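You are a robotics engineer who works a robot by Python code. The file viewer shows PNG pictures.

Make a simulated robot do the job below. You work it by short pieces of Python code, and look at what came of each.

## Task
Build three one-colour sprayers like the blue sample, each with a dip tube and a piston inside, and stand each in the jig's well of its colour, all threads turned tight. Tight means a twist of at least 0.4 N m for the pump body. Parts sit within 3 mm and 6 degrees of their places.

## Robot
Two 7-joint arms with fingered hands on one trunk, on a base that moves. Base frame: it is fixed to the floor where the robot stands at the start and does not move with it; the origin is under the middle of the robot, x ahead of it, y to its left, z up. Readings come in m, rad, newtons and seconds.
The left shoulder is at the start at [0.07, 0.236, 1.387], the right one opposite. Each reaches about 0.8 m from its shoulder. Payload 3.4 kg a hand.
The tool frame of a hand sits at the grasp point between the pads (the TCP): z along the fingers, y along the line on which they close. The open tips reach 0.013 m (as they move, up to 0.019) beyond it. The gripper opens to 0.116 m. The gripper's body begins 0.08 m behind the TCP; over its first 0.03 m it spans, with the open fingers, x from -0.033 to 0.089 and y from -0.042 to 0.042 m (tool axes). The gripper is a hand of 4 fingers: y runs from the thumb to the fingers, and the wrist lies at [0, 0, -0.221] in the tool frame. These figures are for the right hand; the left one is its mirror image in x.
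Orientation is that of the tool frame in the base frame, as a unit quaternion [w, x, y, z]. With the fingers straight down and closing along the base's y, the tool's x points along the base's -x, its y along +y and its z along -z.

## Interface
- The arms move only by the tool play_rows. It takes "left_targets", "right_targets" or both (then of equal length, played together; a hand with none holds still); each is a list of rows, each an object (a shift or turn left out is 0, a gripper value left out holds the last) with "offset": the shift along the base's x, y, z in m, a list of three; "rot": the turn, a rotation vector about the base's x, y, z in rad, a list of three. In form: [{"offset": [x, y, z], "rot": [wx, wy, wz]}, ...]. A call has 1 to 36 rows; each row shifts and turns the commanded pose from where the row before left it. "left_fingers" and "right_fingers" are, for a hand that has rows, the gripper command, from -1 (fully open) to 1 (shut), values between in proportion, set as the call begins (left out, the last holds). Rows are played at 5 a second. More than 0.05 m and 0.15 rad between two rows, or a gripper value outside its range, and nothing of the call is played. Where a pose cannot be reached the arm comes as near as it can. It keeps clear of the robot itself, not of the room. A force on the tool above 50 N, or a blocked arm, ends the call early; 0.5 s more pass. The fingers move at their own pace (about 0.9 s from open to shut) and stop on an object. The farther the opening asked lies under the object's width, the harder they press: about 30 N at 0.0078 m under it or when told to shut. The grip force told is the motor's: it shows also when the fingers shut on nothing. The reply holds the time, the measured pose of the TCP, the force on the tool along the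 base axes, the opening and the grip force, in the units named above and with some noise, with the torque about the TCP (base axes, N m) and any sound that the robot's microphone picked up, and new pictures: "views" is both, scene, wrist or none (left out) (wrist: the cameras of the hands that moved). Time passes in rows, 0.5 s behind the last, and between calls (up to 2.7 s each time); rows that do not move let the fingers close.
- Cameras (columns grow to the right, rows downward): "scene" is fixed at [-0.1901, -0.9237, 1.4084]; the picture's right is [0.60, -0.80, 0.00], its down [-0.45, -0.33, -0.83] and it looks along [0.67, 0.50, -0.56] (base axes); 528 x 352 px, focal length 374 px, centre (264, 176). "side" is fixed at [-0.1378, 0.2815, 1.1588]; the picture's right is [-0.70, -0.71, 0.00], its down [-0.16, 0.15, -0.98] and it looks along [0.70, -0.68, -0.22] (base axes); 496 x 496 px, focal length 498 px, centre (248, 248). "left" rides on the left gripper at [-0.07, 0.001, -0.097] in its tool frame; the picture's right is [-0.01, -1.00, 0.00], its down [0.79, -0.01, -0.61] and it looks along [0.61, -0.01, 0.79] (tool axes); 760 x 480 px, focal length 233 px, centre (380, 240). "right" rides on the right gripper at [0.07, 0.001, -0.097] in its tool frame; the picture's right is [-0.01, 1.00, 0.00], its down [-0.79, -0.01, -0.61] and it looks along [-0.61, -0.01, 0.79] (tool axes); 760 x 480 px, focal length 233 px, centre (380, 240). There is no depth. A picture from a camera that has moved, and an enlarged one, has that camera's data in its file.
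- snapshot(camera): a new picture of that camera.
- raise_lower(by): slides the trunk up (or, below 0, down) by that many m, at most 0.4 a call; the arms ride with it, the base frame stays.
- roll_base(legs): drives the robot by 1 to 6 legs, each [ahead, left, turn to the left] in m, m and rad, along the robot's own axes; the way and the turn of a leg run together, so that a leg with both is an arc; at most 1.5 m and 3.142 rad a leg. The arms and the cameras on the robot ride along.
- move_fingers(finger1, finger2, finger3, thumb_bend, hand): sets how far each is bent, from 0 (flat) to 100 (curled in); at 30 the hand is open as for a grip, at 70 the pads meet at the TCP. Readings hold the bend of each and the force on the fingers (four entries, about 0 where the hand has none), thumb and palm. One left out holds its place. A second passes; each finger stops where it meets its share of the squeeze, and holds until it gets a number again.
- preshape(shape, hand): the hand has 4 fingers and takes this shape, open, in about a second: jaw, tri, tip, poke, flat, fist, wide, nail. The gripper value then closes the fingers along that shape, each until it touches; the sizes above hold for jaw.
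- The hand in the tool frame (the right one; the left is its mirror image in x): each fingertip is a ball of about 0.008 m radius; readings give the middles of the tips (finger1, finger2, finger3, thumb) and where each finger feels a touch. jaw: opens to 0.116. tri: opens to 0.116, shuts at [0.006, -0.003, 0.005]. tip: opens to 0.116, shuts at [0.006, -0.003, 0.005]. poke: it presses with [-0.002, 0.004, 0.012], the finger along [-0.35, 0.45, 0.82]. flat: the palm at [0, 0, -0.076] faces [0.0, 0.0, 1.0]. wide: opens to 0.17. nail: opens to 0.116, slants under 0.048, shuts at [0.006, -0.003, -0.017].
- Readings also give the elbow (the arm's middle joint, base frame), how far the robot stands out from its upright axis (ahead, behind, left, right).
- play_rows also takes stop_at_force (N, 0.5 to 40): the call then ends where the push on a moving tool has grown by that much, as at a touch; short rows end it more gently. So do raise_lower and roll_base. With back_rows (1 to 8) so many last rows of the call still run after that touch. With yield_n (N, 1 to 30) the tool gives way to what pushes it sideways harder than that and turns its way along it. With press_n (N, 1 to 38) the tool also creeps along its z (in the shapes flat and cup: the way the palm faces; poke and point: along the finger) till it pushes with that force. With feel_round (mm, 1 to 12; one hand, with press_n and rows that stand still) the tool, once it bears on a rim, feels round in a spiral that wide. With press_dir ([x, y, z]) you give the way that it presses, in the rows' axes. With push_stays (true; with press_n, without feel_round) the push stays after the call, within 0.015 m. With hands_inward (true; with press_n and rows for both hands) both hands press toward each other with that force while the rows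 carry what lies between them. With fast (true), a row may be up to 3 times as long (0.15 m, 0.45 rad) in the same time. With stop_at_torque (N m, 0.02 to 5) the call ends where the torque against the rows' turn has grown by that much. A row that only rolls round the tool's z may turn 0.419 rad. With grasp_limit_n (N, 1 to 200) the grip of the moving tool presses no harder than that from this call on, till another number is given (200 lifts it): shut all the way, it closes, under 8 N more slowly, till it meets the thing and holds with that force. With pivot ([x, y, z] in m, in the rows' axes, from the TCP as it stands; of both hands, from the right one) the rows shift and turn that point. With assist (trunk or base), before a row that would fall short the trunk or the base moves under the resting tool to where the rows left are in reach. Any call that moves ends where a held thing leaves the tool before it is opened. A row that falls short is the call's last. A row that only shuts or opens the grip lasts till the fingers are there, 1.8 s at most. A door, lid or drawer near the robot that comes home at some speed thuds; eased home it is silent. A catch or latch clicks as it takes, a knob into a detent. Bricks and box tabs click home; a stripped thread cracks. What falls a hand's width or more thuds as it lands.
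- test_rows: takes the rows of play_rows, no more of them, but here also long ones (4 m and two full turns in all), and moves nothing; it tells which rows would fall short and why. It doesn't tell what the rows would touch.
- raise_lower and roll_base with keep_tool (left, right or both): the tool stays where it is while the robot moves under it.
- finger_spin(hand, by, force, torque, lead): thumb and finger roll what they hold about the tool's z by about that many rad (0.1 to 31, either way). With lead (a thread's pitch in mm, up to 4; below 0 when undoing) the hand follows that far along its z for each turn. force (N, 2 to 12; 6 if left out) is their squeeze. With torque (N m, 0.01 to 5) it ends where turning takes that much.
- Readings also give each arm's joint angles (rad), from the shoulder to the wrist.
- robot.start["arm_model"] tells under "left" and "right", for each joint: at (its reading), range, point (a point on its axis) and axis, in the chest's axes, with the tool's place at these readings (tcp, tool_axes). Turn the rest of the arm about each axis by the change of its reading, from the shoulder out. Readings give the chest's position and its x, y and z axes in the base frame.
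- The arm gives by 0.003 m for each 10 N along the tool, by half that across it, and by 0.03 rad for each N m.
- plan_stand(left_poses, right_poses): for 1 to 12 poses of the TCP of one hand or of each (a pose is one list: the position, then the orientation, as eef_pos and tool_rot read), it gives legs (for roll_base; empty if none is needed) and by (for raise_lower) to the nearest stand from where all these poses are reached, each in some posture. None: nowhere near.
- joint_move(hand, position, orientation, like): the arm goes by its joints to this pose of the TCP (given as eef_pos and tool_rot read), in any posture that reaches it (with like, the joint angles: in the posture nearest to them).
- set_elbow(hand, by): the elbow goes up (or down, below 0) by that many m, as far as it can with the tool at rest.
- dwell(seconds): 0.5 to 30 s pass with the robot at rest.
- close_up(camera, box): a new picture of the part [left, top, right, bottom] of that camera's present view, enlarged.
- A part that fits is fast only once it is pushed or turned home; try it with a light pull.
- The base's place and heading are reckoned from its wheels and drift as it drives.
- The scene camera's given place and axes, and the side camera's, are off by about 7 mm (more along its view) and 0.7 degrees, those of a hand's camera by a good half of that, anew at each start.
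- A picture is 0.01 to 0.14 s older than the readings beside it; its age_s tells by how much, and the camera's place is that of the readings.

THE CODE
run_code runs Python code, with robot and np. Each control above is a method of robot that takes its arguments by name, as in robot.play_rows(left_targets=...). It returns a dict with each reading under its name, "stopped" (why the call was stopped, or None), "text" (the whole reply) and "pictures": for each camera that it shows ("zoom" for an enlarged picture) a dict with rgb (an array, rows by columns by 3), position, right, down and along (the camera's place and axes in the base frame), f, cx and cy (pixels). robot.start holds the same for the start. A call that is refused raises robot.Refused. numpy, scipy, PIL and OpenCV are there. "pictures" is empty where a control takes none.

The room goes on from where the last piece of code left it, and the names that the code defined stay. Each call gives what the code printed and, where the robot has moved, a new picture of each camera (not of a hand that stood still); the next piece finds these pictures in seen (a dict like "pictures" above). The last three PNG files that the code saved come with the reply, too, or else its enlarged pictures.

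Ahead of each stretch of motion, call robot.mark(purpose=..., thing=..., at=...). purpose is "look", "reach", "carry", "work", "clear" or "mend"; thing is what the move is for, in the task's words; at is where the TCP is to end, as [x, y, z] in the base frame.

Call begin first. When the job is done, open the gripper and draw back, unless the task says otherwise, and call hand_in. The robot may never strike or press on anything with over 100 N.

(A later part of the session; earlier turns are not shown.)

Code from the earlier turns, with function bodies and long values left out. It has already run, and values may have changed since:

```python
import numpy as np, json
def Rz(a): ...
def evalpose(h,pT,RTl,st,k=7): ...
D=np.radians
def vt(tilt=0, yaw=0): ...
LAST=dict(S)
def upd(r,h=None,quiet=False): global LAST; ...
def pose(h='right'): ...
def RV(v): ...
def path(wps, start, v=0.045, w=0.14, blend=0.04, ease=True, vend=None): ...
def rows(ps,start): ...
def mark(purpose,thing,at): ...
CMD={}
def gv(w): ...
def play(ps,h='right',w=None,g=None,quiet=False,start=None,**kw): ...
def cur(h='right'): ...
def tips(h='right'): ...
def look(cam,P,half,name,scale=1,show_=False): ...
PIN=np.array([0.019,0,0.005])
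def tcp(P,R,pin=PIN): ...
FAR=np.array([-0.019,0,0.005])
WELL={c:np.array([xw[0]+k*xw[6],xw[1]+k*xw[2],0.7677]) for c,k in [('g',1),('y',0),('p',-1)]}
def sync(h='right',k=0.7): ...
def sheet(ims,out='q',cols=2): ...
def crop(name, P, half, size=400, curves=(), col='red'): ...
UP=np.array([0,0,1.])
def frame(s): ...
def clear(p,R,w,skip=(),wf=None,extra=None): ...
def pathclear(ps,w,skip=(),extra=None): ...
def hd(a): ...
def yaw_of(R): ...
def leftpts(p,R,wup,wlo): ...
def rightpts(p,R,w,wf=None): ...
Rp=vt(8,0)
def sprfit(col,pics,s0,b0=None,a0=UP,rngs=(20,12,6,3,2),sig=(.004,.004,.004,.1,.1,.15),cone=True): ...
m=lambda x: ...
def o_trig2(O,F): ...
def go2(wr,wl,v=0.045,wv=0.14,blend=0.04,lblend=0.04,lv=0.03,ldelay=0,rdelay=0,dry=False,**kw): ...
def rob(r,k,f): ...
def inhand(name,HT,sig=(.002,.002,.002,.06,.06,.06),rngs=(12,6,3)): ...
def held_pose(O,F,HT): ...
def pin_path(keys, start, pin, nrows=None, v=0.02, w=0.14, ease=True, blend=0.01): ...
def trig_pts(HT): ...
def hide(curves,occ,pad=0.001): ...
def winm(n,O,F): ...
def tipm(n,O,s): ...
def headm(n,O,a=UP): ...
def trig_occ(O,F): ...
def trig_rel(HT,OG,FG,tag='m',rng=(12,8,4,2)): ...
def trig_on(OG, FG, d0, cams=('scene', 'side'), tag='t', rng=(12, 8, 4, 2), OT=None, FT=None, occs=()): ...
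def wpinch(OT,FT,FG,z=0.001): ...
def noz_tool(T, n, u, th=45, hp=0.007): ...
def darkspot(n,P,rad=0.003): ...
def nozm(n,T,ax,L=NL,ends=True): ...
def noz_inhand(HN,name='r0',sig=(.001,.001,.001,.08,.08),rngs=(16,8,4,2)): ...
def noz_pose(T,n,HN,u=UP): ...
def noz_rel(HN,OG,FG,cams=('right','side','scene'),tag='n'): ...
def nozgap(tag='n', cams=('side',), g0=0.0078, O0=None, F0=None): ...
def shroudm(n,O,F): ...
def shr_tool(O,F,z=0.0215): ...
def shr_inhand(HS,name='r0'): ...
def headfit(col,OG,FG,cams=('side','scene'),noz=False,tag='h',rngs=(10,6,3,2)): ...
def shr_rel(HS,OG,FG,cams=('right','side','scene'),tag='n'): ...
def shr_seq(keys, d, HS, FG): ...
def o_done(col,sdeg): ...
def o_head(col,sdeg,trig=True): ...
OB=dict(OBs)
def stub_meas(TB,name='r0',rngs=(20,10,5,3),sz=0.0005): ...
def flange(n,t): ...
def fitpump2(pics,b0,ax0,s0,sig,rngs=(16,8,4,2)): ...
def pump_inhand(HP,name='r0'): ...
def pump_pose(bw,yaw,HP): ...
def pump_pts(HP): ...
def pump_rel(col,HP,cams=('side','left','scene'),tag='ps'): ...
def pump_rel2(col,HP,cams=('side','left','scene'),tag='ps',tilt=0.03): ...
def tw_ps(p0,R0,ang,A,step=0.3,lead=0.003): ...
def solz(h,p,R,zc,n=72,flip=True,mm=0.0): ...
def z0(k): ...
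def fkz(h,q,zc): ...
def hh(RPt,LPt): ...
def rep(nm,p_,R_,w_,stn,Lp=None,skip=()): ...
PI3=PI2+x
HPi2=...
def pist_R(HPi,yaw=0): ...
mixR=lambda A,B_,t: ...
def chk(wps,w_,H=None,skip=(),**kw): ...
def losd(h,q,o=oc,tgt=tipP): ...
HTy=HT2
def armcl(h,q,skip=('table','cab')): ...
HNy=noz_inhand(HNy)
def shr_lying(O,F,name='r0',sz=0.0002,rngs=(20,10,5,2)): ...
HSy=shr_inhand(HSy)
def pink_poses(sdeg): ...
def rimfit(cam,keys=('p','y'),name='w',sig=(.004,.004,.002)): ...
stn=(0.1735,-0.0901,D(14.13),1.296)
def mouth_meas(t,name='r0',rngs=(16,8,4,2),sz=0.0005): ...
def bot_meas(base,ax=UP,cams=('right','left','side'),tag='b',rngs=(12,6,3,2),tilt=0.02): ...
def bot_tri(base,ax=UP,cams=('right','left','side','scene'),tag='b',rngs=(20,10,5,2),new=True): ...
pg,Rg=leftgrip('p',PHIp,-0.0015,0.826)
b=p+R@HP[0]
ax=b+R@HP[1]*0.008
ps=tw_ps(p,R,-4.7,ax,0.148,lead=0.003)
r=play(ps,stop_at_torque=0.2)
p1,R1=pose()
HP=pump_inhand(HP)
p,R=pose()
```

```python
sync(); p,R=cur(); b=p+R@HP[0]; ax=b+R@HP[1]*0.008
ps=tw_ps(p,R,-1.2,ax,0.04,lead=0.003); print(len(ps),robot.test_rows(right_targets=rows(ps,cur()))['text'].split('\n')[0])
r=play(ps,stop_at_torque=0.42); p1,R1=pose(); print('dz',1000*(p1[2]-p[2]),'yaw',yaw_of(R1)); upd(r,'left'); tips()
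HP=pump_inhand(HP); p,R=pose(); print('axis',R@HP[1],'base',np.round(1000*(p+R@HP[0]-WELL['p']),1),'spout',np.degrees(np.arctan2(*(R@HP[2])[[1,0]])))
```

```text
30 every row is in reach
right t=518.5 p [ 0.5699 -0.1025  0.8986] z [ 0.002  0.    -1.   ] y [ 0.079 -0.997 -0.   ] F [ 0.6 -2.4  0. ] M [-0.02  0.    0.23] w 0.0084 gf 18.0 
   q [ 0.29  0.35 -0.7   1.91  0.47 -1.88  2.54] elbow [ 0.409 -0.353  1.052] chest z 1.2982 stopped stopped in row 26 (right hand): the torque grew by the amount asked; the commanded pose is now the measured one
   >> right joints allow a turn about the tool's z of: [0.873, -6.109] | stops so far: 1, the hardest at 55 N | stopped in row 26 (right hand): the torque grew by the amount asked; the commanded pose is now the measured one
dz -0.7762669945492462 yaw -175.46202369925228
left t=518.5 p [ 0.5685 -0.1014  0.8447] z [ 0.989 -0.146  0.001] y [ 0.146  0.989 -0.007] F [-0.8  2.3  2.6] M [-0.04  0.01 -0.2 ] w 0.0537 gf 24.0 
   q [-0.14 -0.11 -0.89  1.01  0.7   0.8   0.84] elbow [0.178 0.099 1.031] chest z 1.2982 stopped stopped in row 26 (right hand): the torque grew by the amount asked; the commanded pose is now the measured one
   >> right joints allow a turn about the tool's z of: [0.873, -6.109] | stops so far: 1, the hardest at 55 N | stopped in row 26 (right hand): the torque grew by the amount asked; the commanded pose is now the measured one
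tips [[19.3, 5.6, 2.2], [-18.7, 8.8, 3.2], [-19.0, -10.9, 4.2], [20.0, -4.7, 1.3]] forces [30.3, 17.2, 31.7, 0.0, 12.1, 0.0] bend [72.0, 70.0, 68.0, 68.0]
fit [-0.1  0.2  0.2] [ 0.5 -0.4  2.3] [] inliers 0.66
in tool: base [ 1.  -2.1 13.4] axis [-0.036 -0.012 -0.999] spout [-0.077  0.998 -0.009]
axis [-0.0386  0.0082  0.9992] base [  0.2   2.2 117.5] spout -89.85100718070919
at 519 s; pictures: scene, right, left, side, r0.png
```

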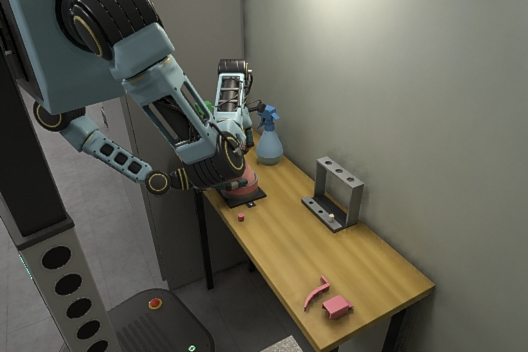

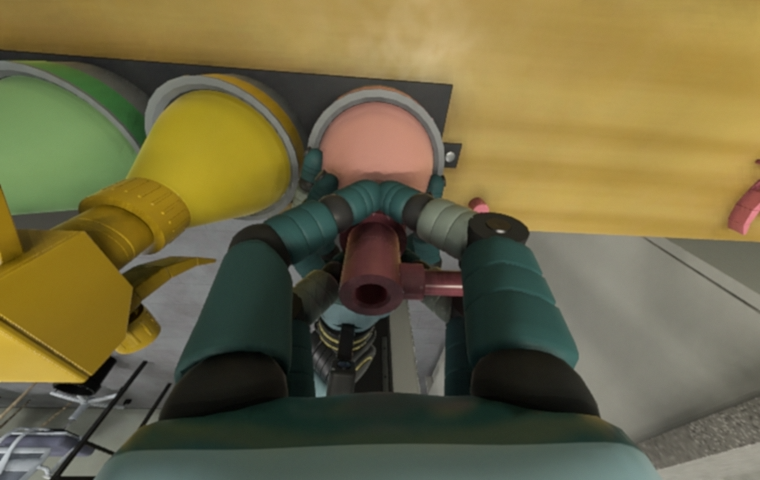

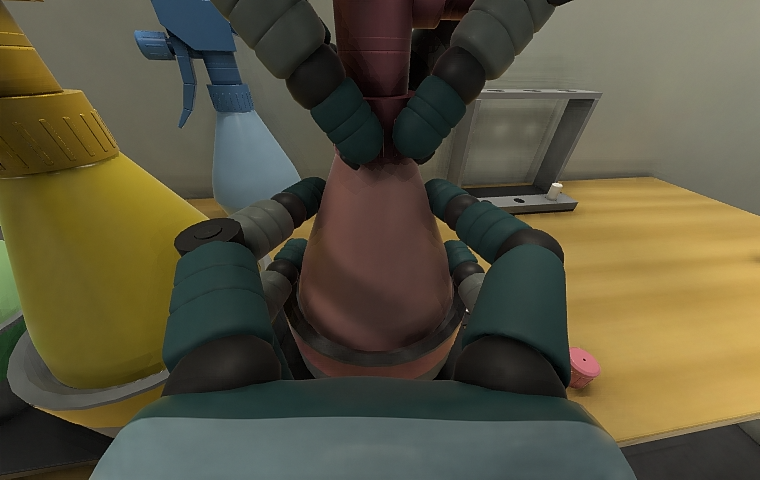

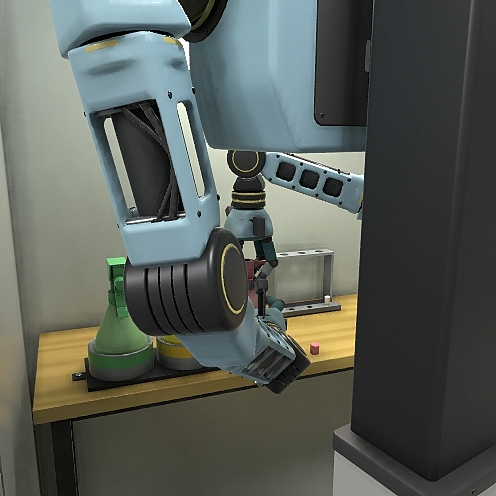

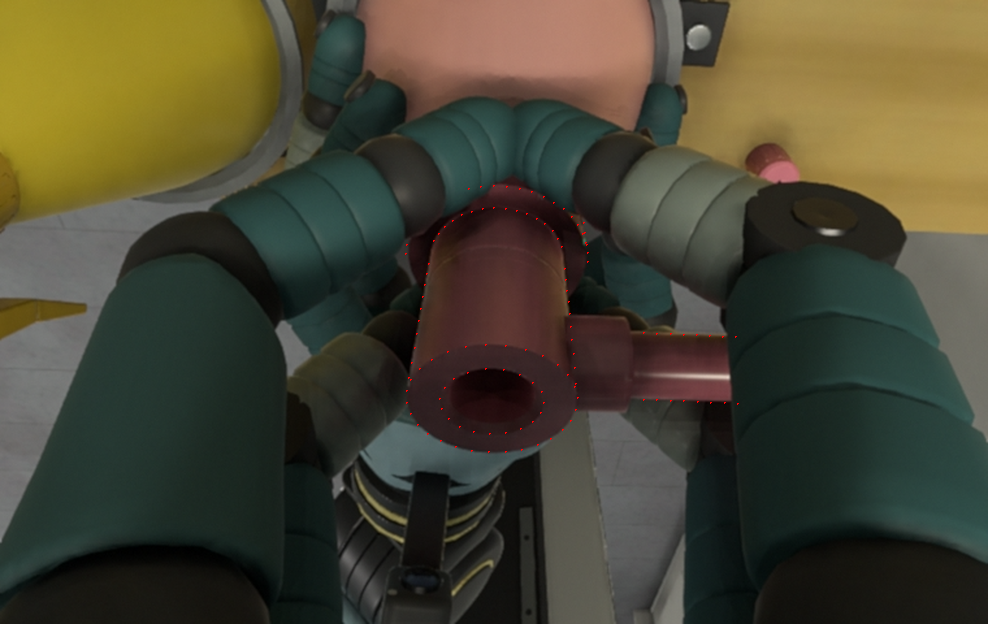

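```python
p,R=cur(); b=p+R@HP[0]; ax=b+R@HP[1]*0.008
ps=tw_ps(p,R,-0.036,ax,0.018,lead=0); ps=ps+[ps[-1]]*3
r=play(ps); upd(r,'left'); tips(); print(r['text'])
```

```text
right t=520.1 p [ 0.5697 -0.1023  0.8988] z [ 0.001  0.002 -1.   ] y [ 0.051 -0.999 -0.002] F [ 1.1 -2.   0.4] M [ 0.03 -0.05  0.5 ] w 0.0085 gf 17.4 
   q [ 0.28  0.35 -0.7   1.91  0.47 -1.88  2.56] elbow [ 0.407 -0.353  1.052] chest z 1.2982 stopped None
   >> right joints allow a turn about the tool's z of: [0.873, -6.109] | stops so far: 1, the hardest at 55 N
   err mm [-0.1  0.2  0.2] rot [0.002 0.    0.007]
left t=520.1 p [ 0.5685 -0.1013  0.845 ] z [ 0.989 -0.149 -0.   ] y [ 0.149  0.989 -0.004] F [-0.8  1.4  0.7] M [-0.06  0.02 -0.45] w 0.0544 gf 23.5 
   q [-0.14 -0.1  -0.89  1.02  0.7   0.79  0.84] elbow [0.174 0.101 1.028] chest z 1.2982 stopped None
   >> right joints allow a turn about the tool's z of: [0.873, -6.109] | stops so far: 1, the hardest at 55 N
tips [[18.9, 4.8, 2.3], [-18.7, 8.8, 3.2], [-19.0, -10.9, 4.2], [20.0, -4.7, 1.3]] forces [39.6, 19.1, 36.7, 0.0, 10.8, 0.1] bend [72.0, 70.0, 68.0, 68.0]
clock: 520.1
left_eef_pos: [0.4776, -0.3263, 0.845]
left_tool_rot: [0.678, 0.196, 0.679, -0.199]
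left_wrist_force: [-0.2, 1.6, 0.7]
left_mean force: [0.13, 1.71, 0.96]
left_ft_torque: [-0.05, 0.04, -0.45]
left_gripper_width: 0.0544
left_finger_force: 23.5
left_shape: jaw
left_bend: [55.0, 45.0, 45.0, 54.0]
left_finger forces: [21.4, 19.7, 20.1, 0.0, 20.4, 0.0]
left_fingertips: [[-0.0192, 0.0286, 0.0036], [0.0186, 0.0447, 0.0055], [0.0189, -0.0446, 0.0056], [-0.0187, -0.0294, 0.0044]]
left_touch: [[-0.0169, 0.0247, 0.0037], [0.0199, 0.0395, 0.0046], [0.0198, -0.0399, 0.0054], [-0.0169, -0.0245, 0.0043]]
left_joint angles: [-0.143, -0.101, -0.89, 1.018, 0.7, 0.791, 0.845]
left_elbow: [0.1992, 0.0184, 1.0275]
right_eef_pos: [0.4783, -0.3277, 0.8988]
right_tool_rot: [-0.001, 0.983, -0.182, 0.001]
right_wrist_force: [0.2, -2.3, 0.4]
right_mean force: [0.35, -1.68, -0.05]
right_ft_torque: [0.01, -0.06, 0.5]
right_gripper_width: 0.0085
right_finger_force: 17.4
right_shape: tri
right_bend: [72.0, 70.0, 68.0, 68.0]
right_finger forces: [39.6, 19.1, 36.7, 0.0, 10.8, 0.1]
right_fingertips: [[0.0189, 0.0048, 0.0023], [-0.0187, 0.0088, 0.0032], [-0.019, -0.0109, 0.0042], [0.02, -0.0047, 0.0013]]
right_touch: [[0.0135, 0.0054, 0.0064], [-0.0148, 0.005, 0.0029], [-0.014, -0.0103, 0.003], [0.0154, -0.0038, 0.0018]]
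right_joint angles: [0.284, 0.346, -0.696, 1.909, 0.466, -1.88, 2.564]
right_elbow: [0.2285, -0.4908, 1.052]
right joints allow a turn about the tool's z of: [0.873, -6.109]
trunk travel left (down, up): [-0.805, 0.135]
robot x, y, heading: [0.1168, -0.1606, -0.168]
stands out: [0.479, 0.263, 0.295, 0.382]
chest position: [0.1205, -0.1573, 1.2982]
chest axes: [[0.9856, -0.1694, -0.0014], [0.1694, 0.9856, 0.0007], [0.0013, -0.0009, 1.0]]
stops so far: 1, the hardest at 55 N
at 520 s; pictures: scene, left, side
```

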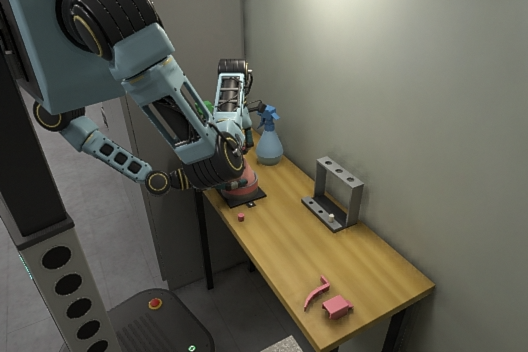

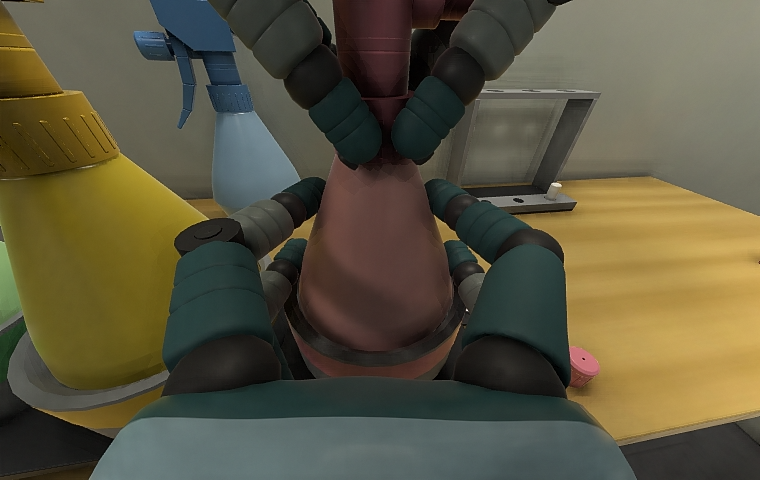

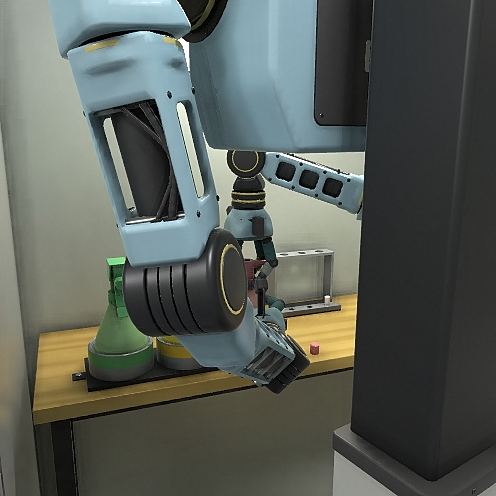

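```python
p,R=cur(); ps=tw_ps(p,R,-0.02,ax,0.02,lead=0); ps=ps+[ps[-1]]*3
r=play(ps); upd(r,'left'); tips()
HP=pump_inhand(HP); p,R=pose(); print('axis',R@HP[1],'base',np.round(1000*(p+R@HP[0]-WELL['p']),1),'spout',np.degrees(np.arctan2(*(R@HP[2])[[1,0]])))
```

```text
right t=521.5 p [ 0.5698 -0.1029  0.8989] z [ 0.002  0.002 -1.   ] y [ 0.034 -0.999 -0.002] F [0.4 0.1 0.2] M [ 0.01 -0.03  0.48] w 0.0084 gf 17.5 
   q [ 0.28  0.34 -0.69  1.91  0.46 -1.88  2.58] elbow [ 0.408 -0.352  1.053] chest z 1.2982 stopped None
   >> right joints allow a turn about the tool's z of: [0.873, -6.109] | stops so far: 1, the hardest at 55 N
   err mm [ 0.1 -0.4  0.3] rot [0.002 0.    0.011]
left t=521.5 p [ 0.5685 -0.1016  0.8452] z [ 0.988 -0.152  0.001] y [ 0.152  0.988 -0.004] F [-0.5  1.2  0.2] M [-0.03 -0.03 -0.45] w 0.0539 gf 24.3 
   q [-0.14 -0.1  -0.89  1.02  0.7   0.79  0.84] elbow [0.174 0.101 1.028] chest z 1.2982 stopped None
   >> right joints allow a turn about the tool's z of: [0.873, -6.109] | stops so far: 1, the hardest at 55 N
tips [[18.9, 4.8, 2.3], [-18.7, 8.8, 3.2], [-19.0, -10.9, 4.2], [20.0, -4.7, 1.3]] forces [41.3, 18.7, 38.9, 0.0, 10.9, 0.0] bend [72.0, 70.0, 68.0, 68.0]
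fit [-0.1  0.1  0.1] [ 0.4 -0.1  1.2] [] inliers 0.66
in tool: base [ 1.  -2.3 13.3] axis [-0.038 -0.004 -0.999] spout [-0.056  1.    -0.002]
axis [-0.0398  0.0005  0.9992] base [  0.2   2.1 117.9] spout -91.25162253949351
at 522 s; pictures: scene, left, side, r0.png
```

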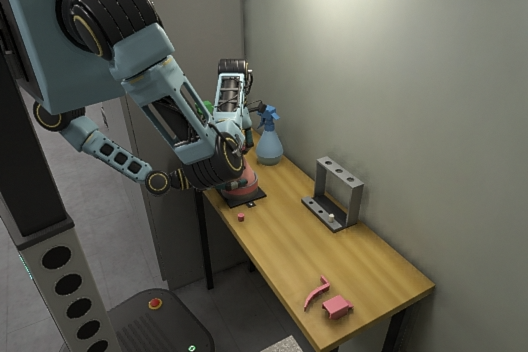

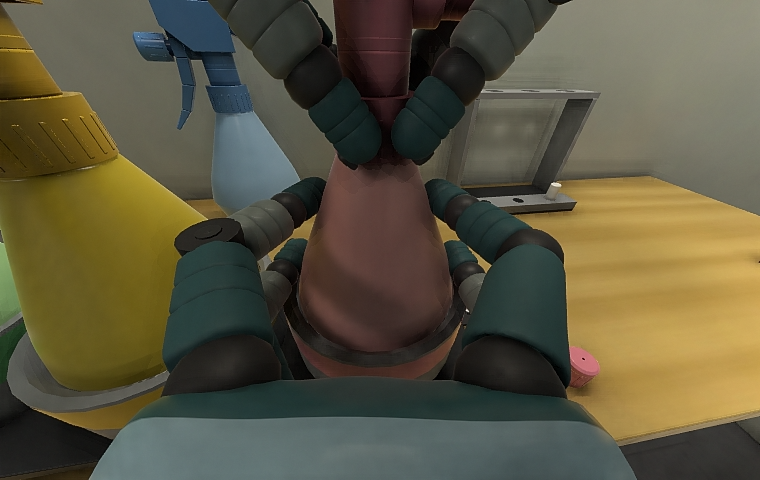

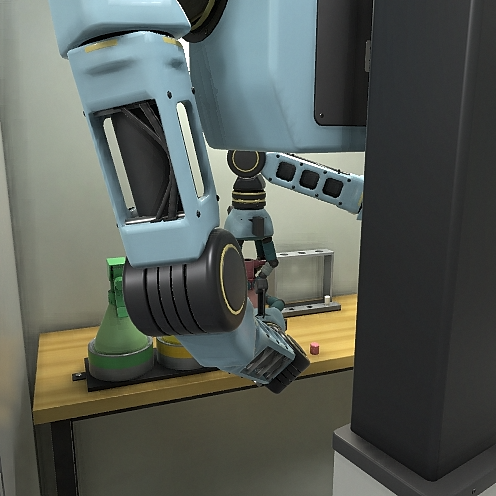

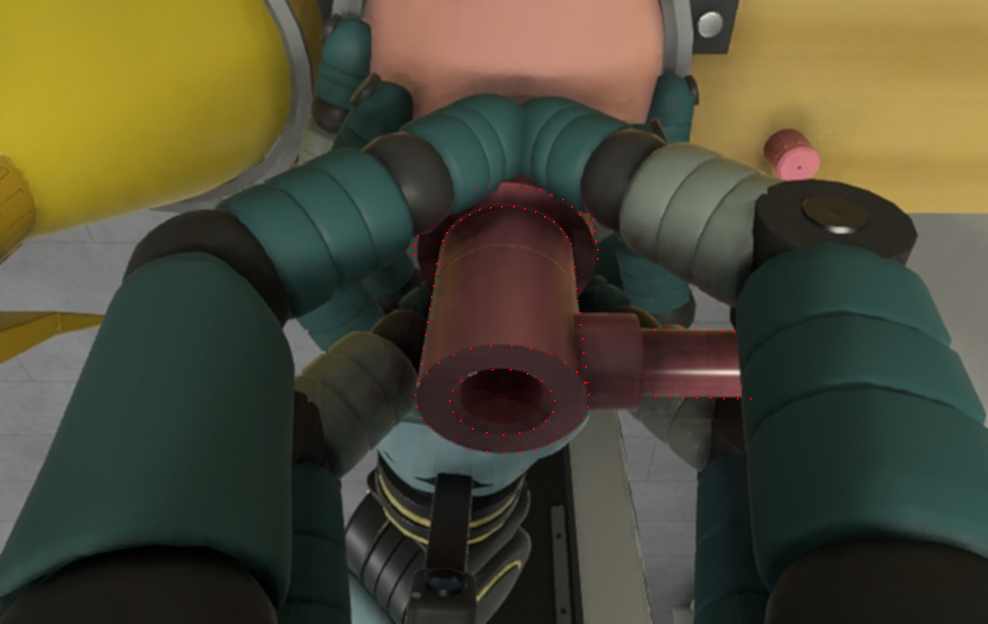

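```python
p,R=cur(); ps=[(p,R)]+tw_ps(p,R,-0.024,ax,0.012,lead=0); ps=ps+[ps[-1]]*2
r=play(ps,g=1,grasp_limit_n=22); upd(r,'left'); tips()
HP=pump_inhand(HP); p,R=pose(); print('axis',R@HP[1],'base',np.round(1000*(p+R@HP[0]-WELL['p']),1),'spout',np.degrees(np.arctan2(*(R@HP[2])[[1,0]])))
```

```text
right t=523.1 p [ 0.5694 -0.1025  0.8987] z [ 0.004  0.001 -1.   ] y [ 0.012 -1.    -0.001] F [ 2.  -2.2  0. ] M [-0.07 -0.05  0.54] w 0.0084 gf 21.9 
   q [ 0.28  0.34 -0.69  1.91  0.45 -1.88  2.6 ] elbow [ 0.406 -0.353  1.05 ] chest z 1.2982 stopped None
   >> right joints allow a turn about the tool's z of: [0.873, -6.109] | stops so far: 1, the hardest at 55 N
   err mm [-0.3 -0.   0.1] rot [ 0.    -0.002  0.013]
left t=523.1 p [ 0.5681 -0.1014  0.8451] z [ 0.989 -0.15   0.002] y [ 0.15   0.989 -0.005] F [-2.4  1.3  0.2] M [-0.08 -0.04 -0.53] w 0.0536 gf 23.9 
   q [-0.14 -0.1  -0.89  1.02  0.7   0.79  0.85] elbow [0.174 0.101 1.028] chest z 1.2982 stopped None
   >> right joints allow a turn about the tool's z of: [0.873, -6.109] | stops so far: 1, the hardest at 55 N
tips [[18.9, 4.8, 2.3], [-18.7, 8.8, 3.2], [-19.0, -10.9, 4.2], [20.5, -4.3, -0.9]] forces [51.0, 22.5, 45.4, 0.0, 12.5, 0.0] bend [72.0, 70.0, 69.0, 81.0]
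fit [-0.   0.   0.1] [-0.1  0.2  0.7] [] inliers 0.66
in tool: base [ 0.9 -2.3 13.1] axis [-0.034 -0.005 -0.999] spout [-0.043  1.    -0.004]
axis [-0.0383  0.0041  0.9993] base [ -0.2   2.4 117.9] spout -91.78399339535693
at 523 s; pictures: scene, left, side, r0.png
```

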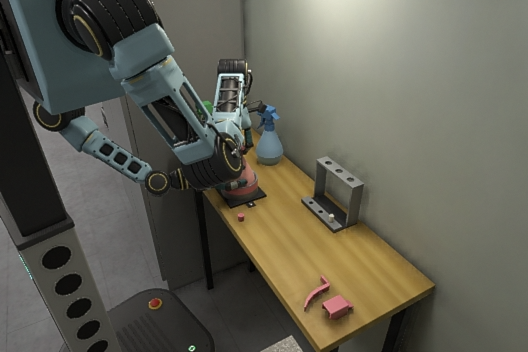

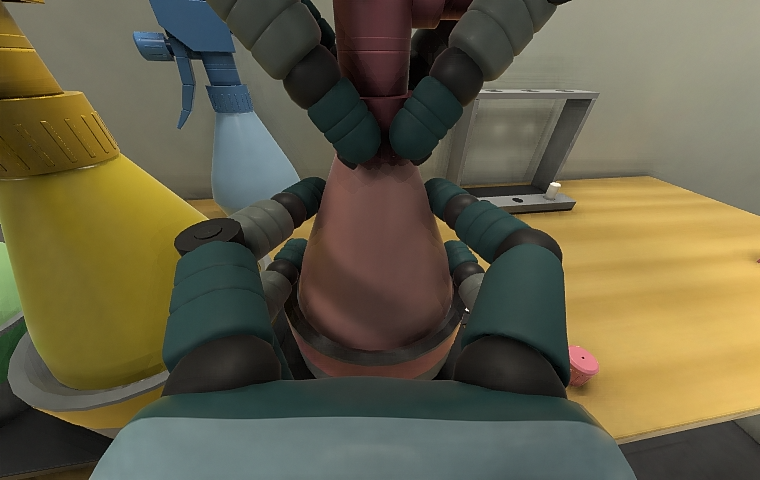

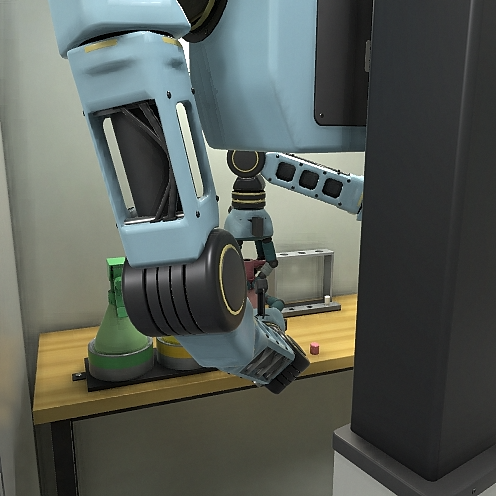

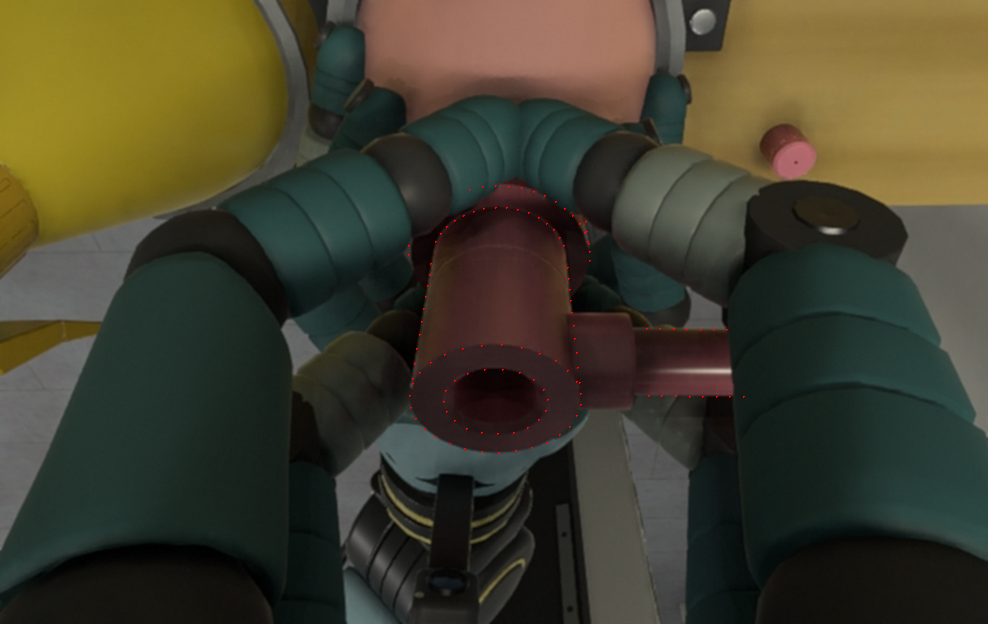

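```python
print(HTy, HNy, HSy)
st_=(stn[0],stn[1],stn[2],LAST['chest position'][2])
OGp=WELL['p']+[0,0,0.161]
for sd in (-60,-70,-80,-90,-100):
    Fp=frame(hd(D(sd))); out=[]
    for nm,(pp,RR),w_ in [('trig',held_pose(OGp+Fp[:,0]*0.038,Fp,HTy),0.002),('trig2',held_pose(OGp+Fp[:,0]*0.013,Fp,HTy),0.011),('wp',wpinch(OGp+Fp[:,0]*0.013,Fp,Fp),0.028),('noz',noz_pose(OGp+Fp[:,0]*0.072,-Fp[:,0],HNy),0.016),('noz2',noz_pose(OGp+Fp[:,0]*0.049,-Fp[:,0],HNy),0.016),('shr',held_pose(OGp,Fp,HSy),0.039)]:
        e_=evalpose('right',pp,RR,st_); out.append((nm,round(e_[0],2),round(hh(rightpts(pp,RR,w_),leftpts(pg,Rg,0.055,0.085))),{k:round(1000*v) for k,v in clear(pp,RR,w_,('pbot',)).items() if v<0.02}))
    L_=leftpts(pg,Rg,0.055,0.085); L2=leftpts(pg,Rg,0.092,0.092)
    print(sd,out,'left vs trigger',[round(1000*float((o_trig2(OGp+Fp[:,0]*dd,Fp)(LL[:,:3])-LL[:,3]).min())) for dd in (0,0.013) for LL in (L_,L2)])
```

```text
(array([-0.0381,  0.0234, -0.0094]), array([[ 0.1318, -0.6998, -0.7021],
       [-0.9861, -0.0205, -0.1647],
       [ 0.1009,  0.714 , -0.6928]])) (array([ 0.0179, -0.0007, -0.    ]), array([0.3059, 0.0326, 0.9515])) (array([-0.0078,  0.0001,  0.0267]), array([[ 0.9999, -0.006 , -0.0114],
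       [-0.0059, -0.9999,  0.0091],
       [-0.0114, -0.009 , -0.9999]]))
-60 [('trig', np.float64(0.23), 17, {}), ('trig2', np.float64(0.23), 1, {}), ('wp', np.float64(0.54), 49, {}), ('noz', np.float64(0.46), 39, {}), ('noz2', np.float64(0.52), 22, {}), ('shr', np.float64(0.52), 65, {})] left vs trigger [12, 16, 20, 19]
-70 [('trig', np.float64(0.22), 14, {}), ('trig2', np.float64(0.24), 1, {}), ('wp', np.float64(0.5), 49, {}), ('noz', np.float64(0.56), 37, {}), ('noz2', np.float64(0.59), 21, {}), ('shr', np.float64(0.51), 63, {})] left vs trigger [8, 9, 17, 11]
-80 [('trig', np.float64(0.24), 10, {}), ('trig2', np.float64(0.28), 1, {}), ('wp', np.float64(0.46), 48, {}), ('noz', np.float64(0.69), 35, {}), ('noz2', np.float64(0.76), 19, {}), ('shr', np.float64(0.5), 63, {})] left vs trigger [6, 4, 15, 4]
-90 [('trig', np.float64(0.28), 6, {}), ('trig2', np.float64(0.34), 4, {}), ('wp', np.float64(0.43), 49, {}), ('noz', np.float64(0.82), 30, {}), ('noz2', np.float64(0.81), 17, {}), ('shr', np.float64(0.49), 64, {})] left vs trigger [4, 4, 13, 3]
-100 [('trig', np.float64(0.35), 3, {}), ('trig2', np.float64(0.41), -1, {}), ('wp', np.float64(0.4), 49, {}), ('noz', np.float64(0.71), 24, {}), ('noz2', np.float64(0.7), 14, {}), ('shr', np.float64(0.49), 66, {})] left vs trigger [2, 4, 9, 1]
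at 523 s; pictures: none, as the robot has not moved
```

```python
p,R=pose(); pl,Rl=cur('left'); mark('clear','bottle',pl-Rl[:,2]*0.10)
CMD['right']=(p,R)
b=p+R@HP[0]; a=R@HP[1]
# turn about the well's axis, and level the pump while doing so
Rn=Rz(D(21))@RV(0.6*np.cross(a,UP))@R; bt=np.r_[0.5*(b[:2]+WELL['p'][:2]),b[2]-0.0005]; pn=bt-Rn@HP[0]
r=go2([(pn,Rn)],[(pl-Rl[:,2]*0.10,Rl)],lv=0.03,ldelay=2,rdelay=4,wv=0.1,left_fingers=gv(0.092),grasp_limit_n=14); sync(); sync('left')
HP=pump_inhand(HP); p,R=pose(); print('axis',R@HP[1],'base',np.round(1000*(p+R@HP[0]-WELL['p']),1),'spout',np.degrees(np.arctan2(*(R@HP[2])[[1,0]])))
```

```text
right t=526.7 p [ 0.5721 -0.1041  0.8962] z [-0.02  -0.004 -1.   ] y [ 0.357 -0.934 -0.003] F [-0.1  1.6  0.3] M [0.04 0.01 0.01] w 0.0075 gf 14.3 
   q [ 0.34  0.39 -0.74  1.89  0.55 -1.86  2.29] elbow [ 0.422 -0.362  1.06 ] chest z 1.2987 stopped None
   >> left joints allow a turn about the tool's z of: [1.745, -2.269] | right joints allow a turn about the tool's z of: [1.222, -5.76] | stops so far: 1, the hardest at 55 N
left t=526.7 p [ 0.4706 -0.0897  0.8453] z [ 0.991 -0.134 -0.   ] y [ 0.134  0.991 -0.004] F [-0.4 -0.2  0.8] M [ 0.02 -0.01  0.02] w 0.093 gf 0.1 
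   q [-0.38  0.05 -0.93  1.22  0.66  0.89  0.81] elbow [0.104 0.123 1.038] chest z 1.2987 stopped None
   >> left joints allow a turn about the tool's z of: [1.745, -2.269] | right joints allow a turn about the tool's z of: [1.222, -5.76] | stops so far: 1, the hardest at 55 N
    right err mm [ 1.4 -0.3 -2. ] [-0.     0.001 -0.014]
    left err mm [0.8 0.5 0.3] [-0.004  0.001 -0.012]
fit [ 0.   0.3 -0.2] [-0.2 -0.1 -4. ] [] inliers 0.69
in tool: base [ 1.  -2.5 13.3] axis [-0.035 -0.01  -0.999] spout [-0.113  0.995 -0.007]
axis [-0.0161  0.0014  0.9999] base [  1.4   1.1 115.2] spout -75.58477433790809
at 527 s; pictures: scene, right, left, side, r0.png
```

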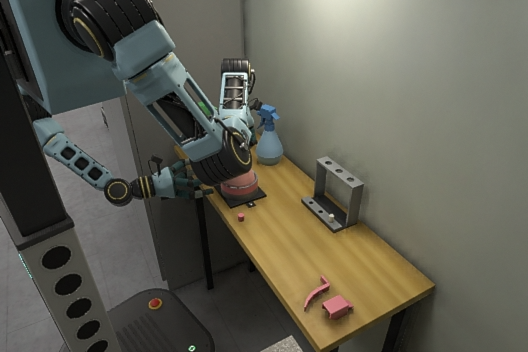

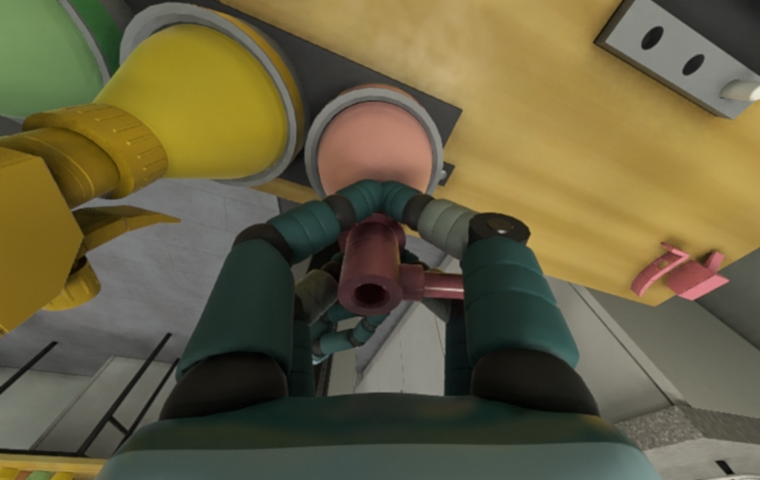

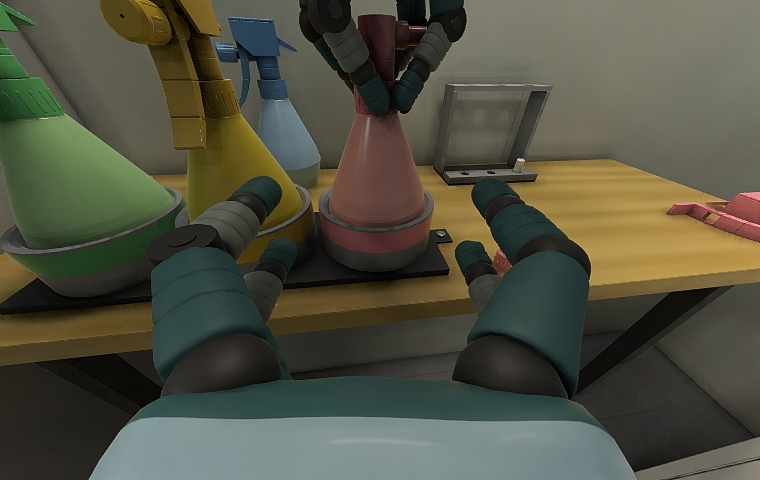

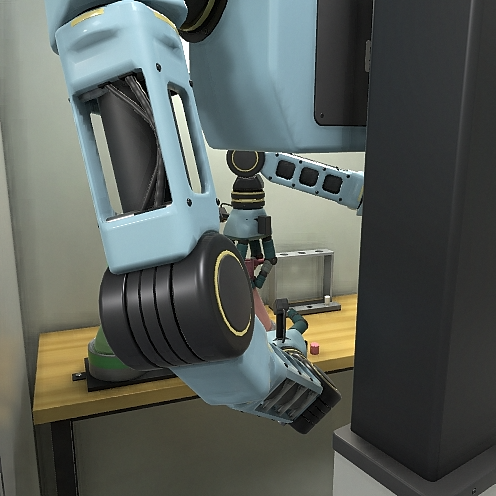

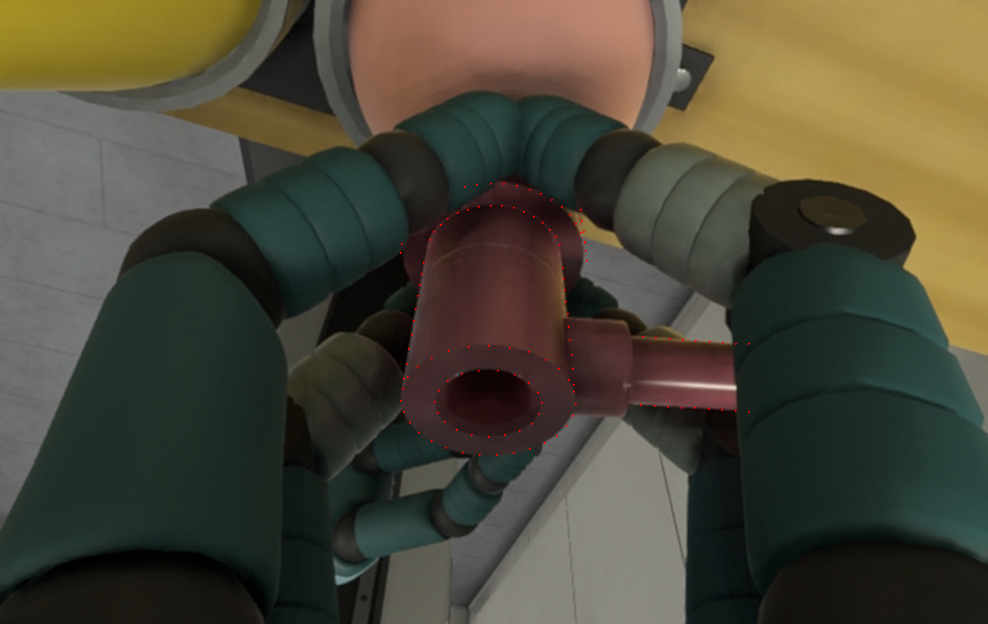

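```python
OB['pbot']=o_head('p',-76,trig=False)
print(FAR,PIN,PI3 if 'PI3' in globals() else None, np.round(Rp,3), HPi2)
Rpi=vt(8,0); Pt=np.array([0.7121,-0.3526,0.794]); pgp=tcp(Pt-[0,0,0.0055],Rpi,FAR)
p,R=cur(); Rv_=vt(0,yaw_of(R))
php=pgp+np.array([-0.012,0,0.04])
wps=[(p+[0,0,0.072],R),(np.array([0.60,-0.22,0.965]),vt(3,-85)),(php+[-0.03,0.01,0.06],vt(7,-12)),(php,Rpi)]
ps=chk(wps,0.03,blend=[0.015,0.05,0.04,0.02],w=0.148)
print([pathclear([q],0.03) for q in ps]); rep('grasp',pgp,Rpi,0.019,st_)
```

```text
[-0.019  0.     0.005] [0.019 0.    0.005] [ 0.7129 -0.3087  0.7953] [[-0.99   0.     0.139]
 [ 0.     1.     0.   ]
 [-0.139  0.    -0.99 ]] (array([-0.0203,  0.0001, -0.001 ]), array([-0.1076, -0.014 , -0.9941]))
23 hand {'pbot': 0} held None left 77
[0.6, 0.54, 0.5, 0.49, 0.47, 0.46, 0.45, 0.44, 0.43, 0.42, 0.41, 0.42, 0.43, 0.44, 0.46, 0.48, 0.5, 0.53, 0.56, 0.63, 0.75, 0.83, 0.87]
every row is in reach
[{'pbot': 0}, {'pbot': 8}, {'pbot': 20}, {'pbot': 17}, {'pbot': 17}, {'pbot': 17}, {'pbot': 19}, {'pbot': 20}, {'pbot': 27}, {}, {}, {}, {}, {}, {}, {}, {}, {}, {}, {}, {}, {}, {}]
grasp [ 0.693 -0.353  0.791] {'table': 15, 'rack': 7, 'pis': 4} L None 0.78 [ 0.94  1.07 -1.67  1.46  1.16 -0.81 -0.74]
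at 527 s; pictures: scene, side
```

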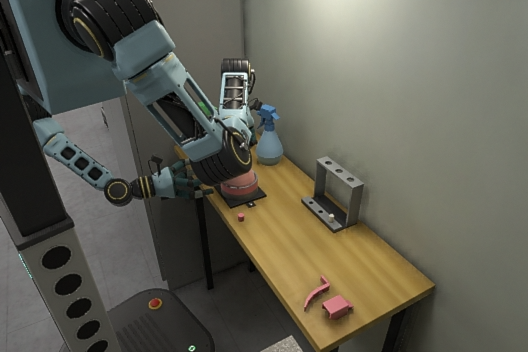

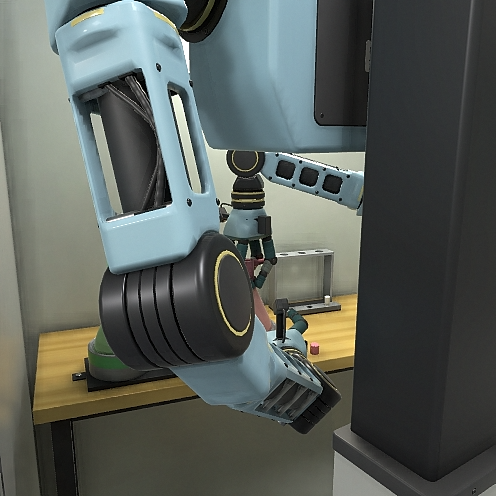

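```python
p,R=cur(); b=p+R@HP[0]; y1=yaw_of(R)-5; R1=vt(0,y1); p1=np.r_[b[:2],p[2]+0.001]
mark('clear','pump body',p1+[0,0,0.072])
ps=[(p,R),(p1,R1)]+path([(p1+[0,0,0.072],R1)],(p1,R1),v=0.03)
r=play(ps,w=0.042); sync()
for cam in ('right','left','scene','side'): look(cam,WELL['p']+[0,0,0.14],0.05,'a'+cam)
b,a_,s_=sprfit('p',['aright','aleft'],-76)
```

```text
right t=529.3 p [ 0.5697 -0.1012  0.9719] z [-0.003  0.001 -1.   ] y [ 0.271 -0.963 -0.002] F [-0.6  1.1 -0.2] M [-0.02 -0.01  0.04] w 0.0225 gf 0.2 
   q [ 0.5   0.44 -0.78  2.03  0.74 -2.01  2.54] elbow [ 0.458 -0.365  1.085] chest z 1.2984 stopped None
   >> right joints allow a turn about the tool's z of: [0.349, -5.934] | stops so far: 1, the hardest at 55 N
   err mm [-1.7  0.1  2.1] rot [ 0.001  0.003 -0.012]
fit [ 0.0074  0.0059  0.01    0.0497 -0.0766  0.0184] inliers 0.07
pump base rel well [  7.4   5.9 126. ] axis [-0.076 -0.05   0.996] lean 5.2 spout -74.9
at 529 s; pictures: scene, right, side, q.png
```

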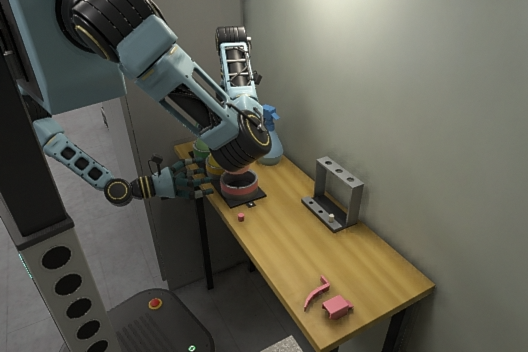

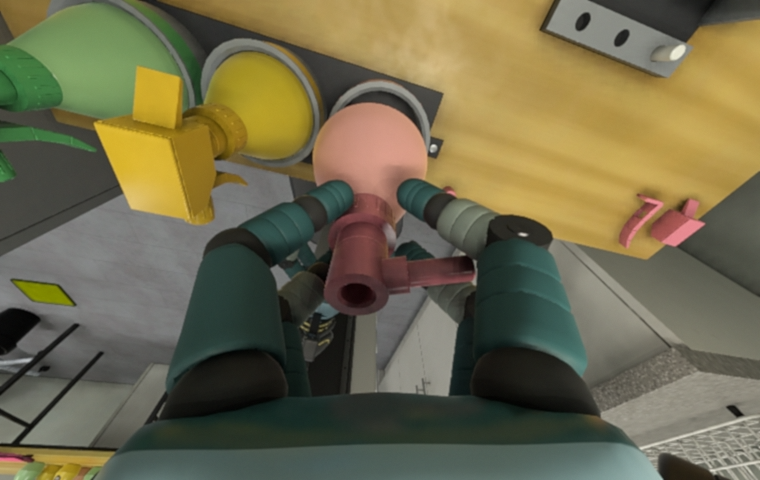

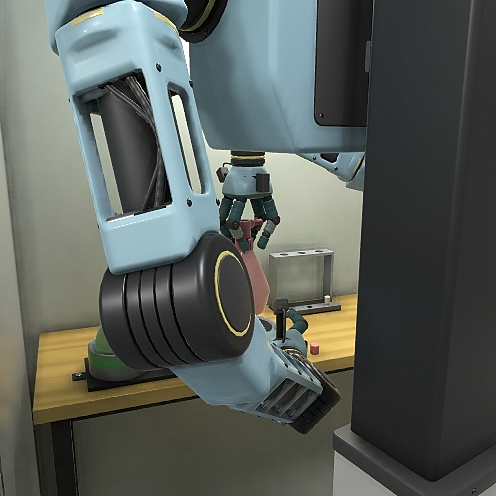

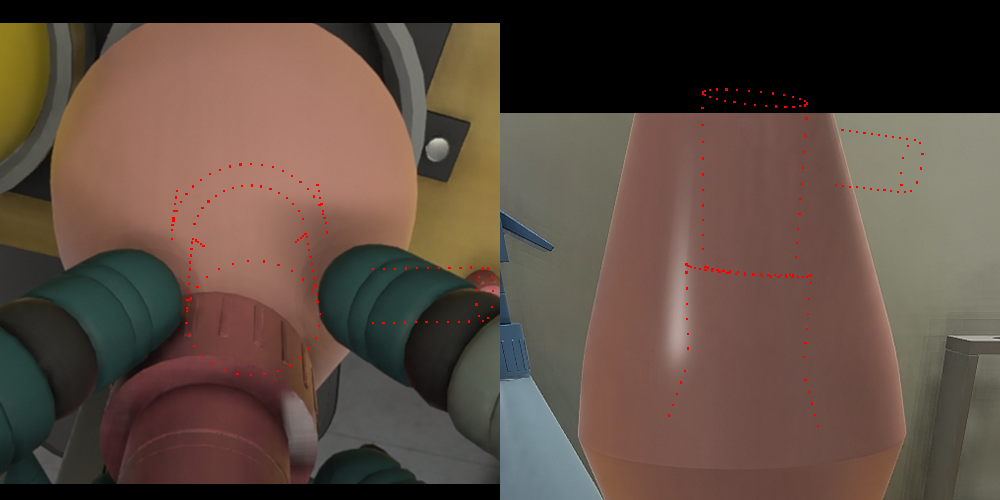

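```python
print(r['text'])
p,R=pose(); ims=[]
for cam in ('right','side','left','scene'):
    look(cam,p+[0,0,0.0],0.06,'a'+cam); ims.append(crop('a'+cam,p,0.06,700))
sheet(ims,'q',2)
ims=[]
for cam in ('left','scene','side'):
    look(cam,WELL['p']+[0,0,0.09],0.09,'b'+cam); ims.append(crop('b'+cam,WELL['p']+[0,0,0.09],0.09,530))
sheet(ims,'q2',3)
```

```text
clock: 529.3
left_eef_pos: [0.3928, -0.2762, 0.8453]
left_tool_rot: [0.68, 0.192, 0.68, -0.194]
left_wrist_force: [0.4, -0.2, 0.5]
left_ft_torque: [-0.02, 0.02, -0.01]
left_gripper_width: 0.093
left_finger_force: 0.1
left_shape: jaw
left_bend: [38.0, 38.0, 38.0, 38.0]
left_finger forces: [0.0, 0.1, 0.1, 0.1, 0.0, 0.1]
left_fingertips: [[-0.0188, 0.0537, 0.0045], [0.0185, 0.0542, 0.0048], [0.0186, -0.0541, 0.0048], [-0.0189, -0.0531, 0.0054]]
left_joint angles: [-0.384, 0.051, -0.93, 1.225, 0.658, 0.892, 0.806]
left_elbow: [0.1439, 0.0663, 1.0382]
right_eef_pos: [0.4788, -0.3267, 0.9719]
right_tool_rot: [-0.001, 0.997, -0.071, -0.001]
right_wrist_force: [-0.1, 1.3, -0.2]
right_ft_torque: [-0.02, 0.0, 0.04]
right_gripper_width: 0.0225
right_finger_force: 0.2
right_shape: tri
right_bend: [64.0, 64.0, 62.0, 62.0]
right_finger forces: [0.0, 0.0, 2.2, 0.0, 2.6, 0.0]
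right_fingertips: [[0.0192, 0.0172, 0.0042], [-0.0187, 0.0173, 0.0045], [-0.0193, -0.0205, 0.0036], [0.0195, -0.019, 0.0038]]
right_touch: [-, -, [-0.014, -0.016, 0.0047], [0.0128, -0.017, 0.0044]]
right_joint angles: [0.504, 0.442, -0.782, 2.033, 0.735, -2.007, 2.541]
right_elbow: [0.2699, -0.5222, 1.0852]
right joints allow a turn about the tool's z of: [0.349, -5.934]
trunk travel left (down, up): [-0.805, 0.135]
robot x, y, heading: [0.1168, -0.1606, -0.168]
stands out: [0.479, 0.263, 0.302, 0.407]
chest position: [0.1201, -0.1567, 1.2984]
chest axes: [[0.9855, -0.1694, -0.0012], [0.1694, 0.9856, 0.0006], [0.0011, -0.0008, 1.0]]
stops so far: 1, the hardest at 55 N
at 529 s; pictures: q.png, q2.png
```

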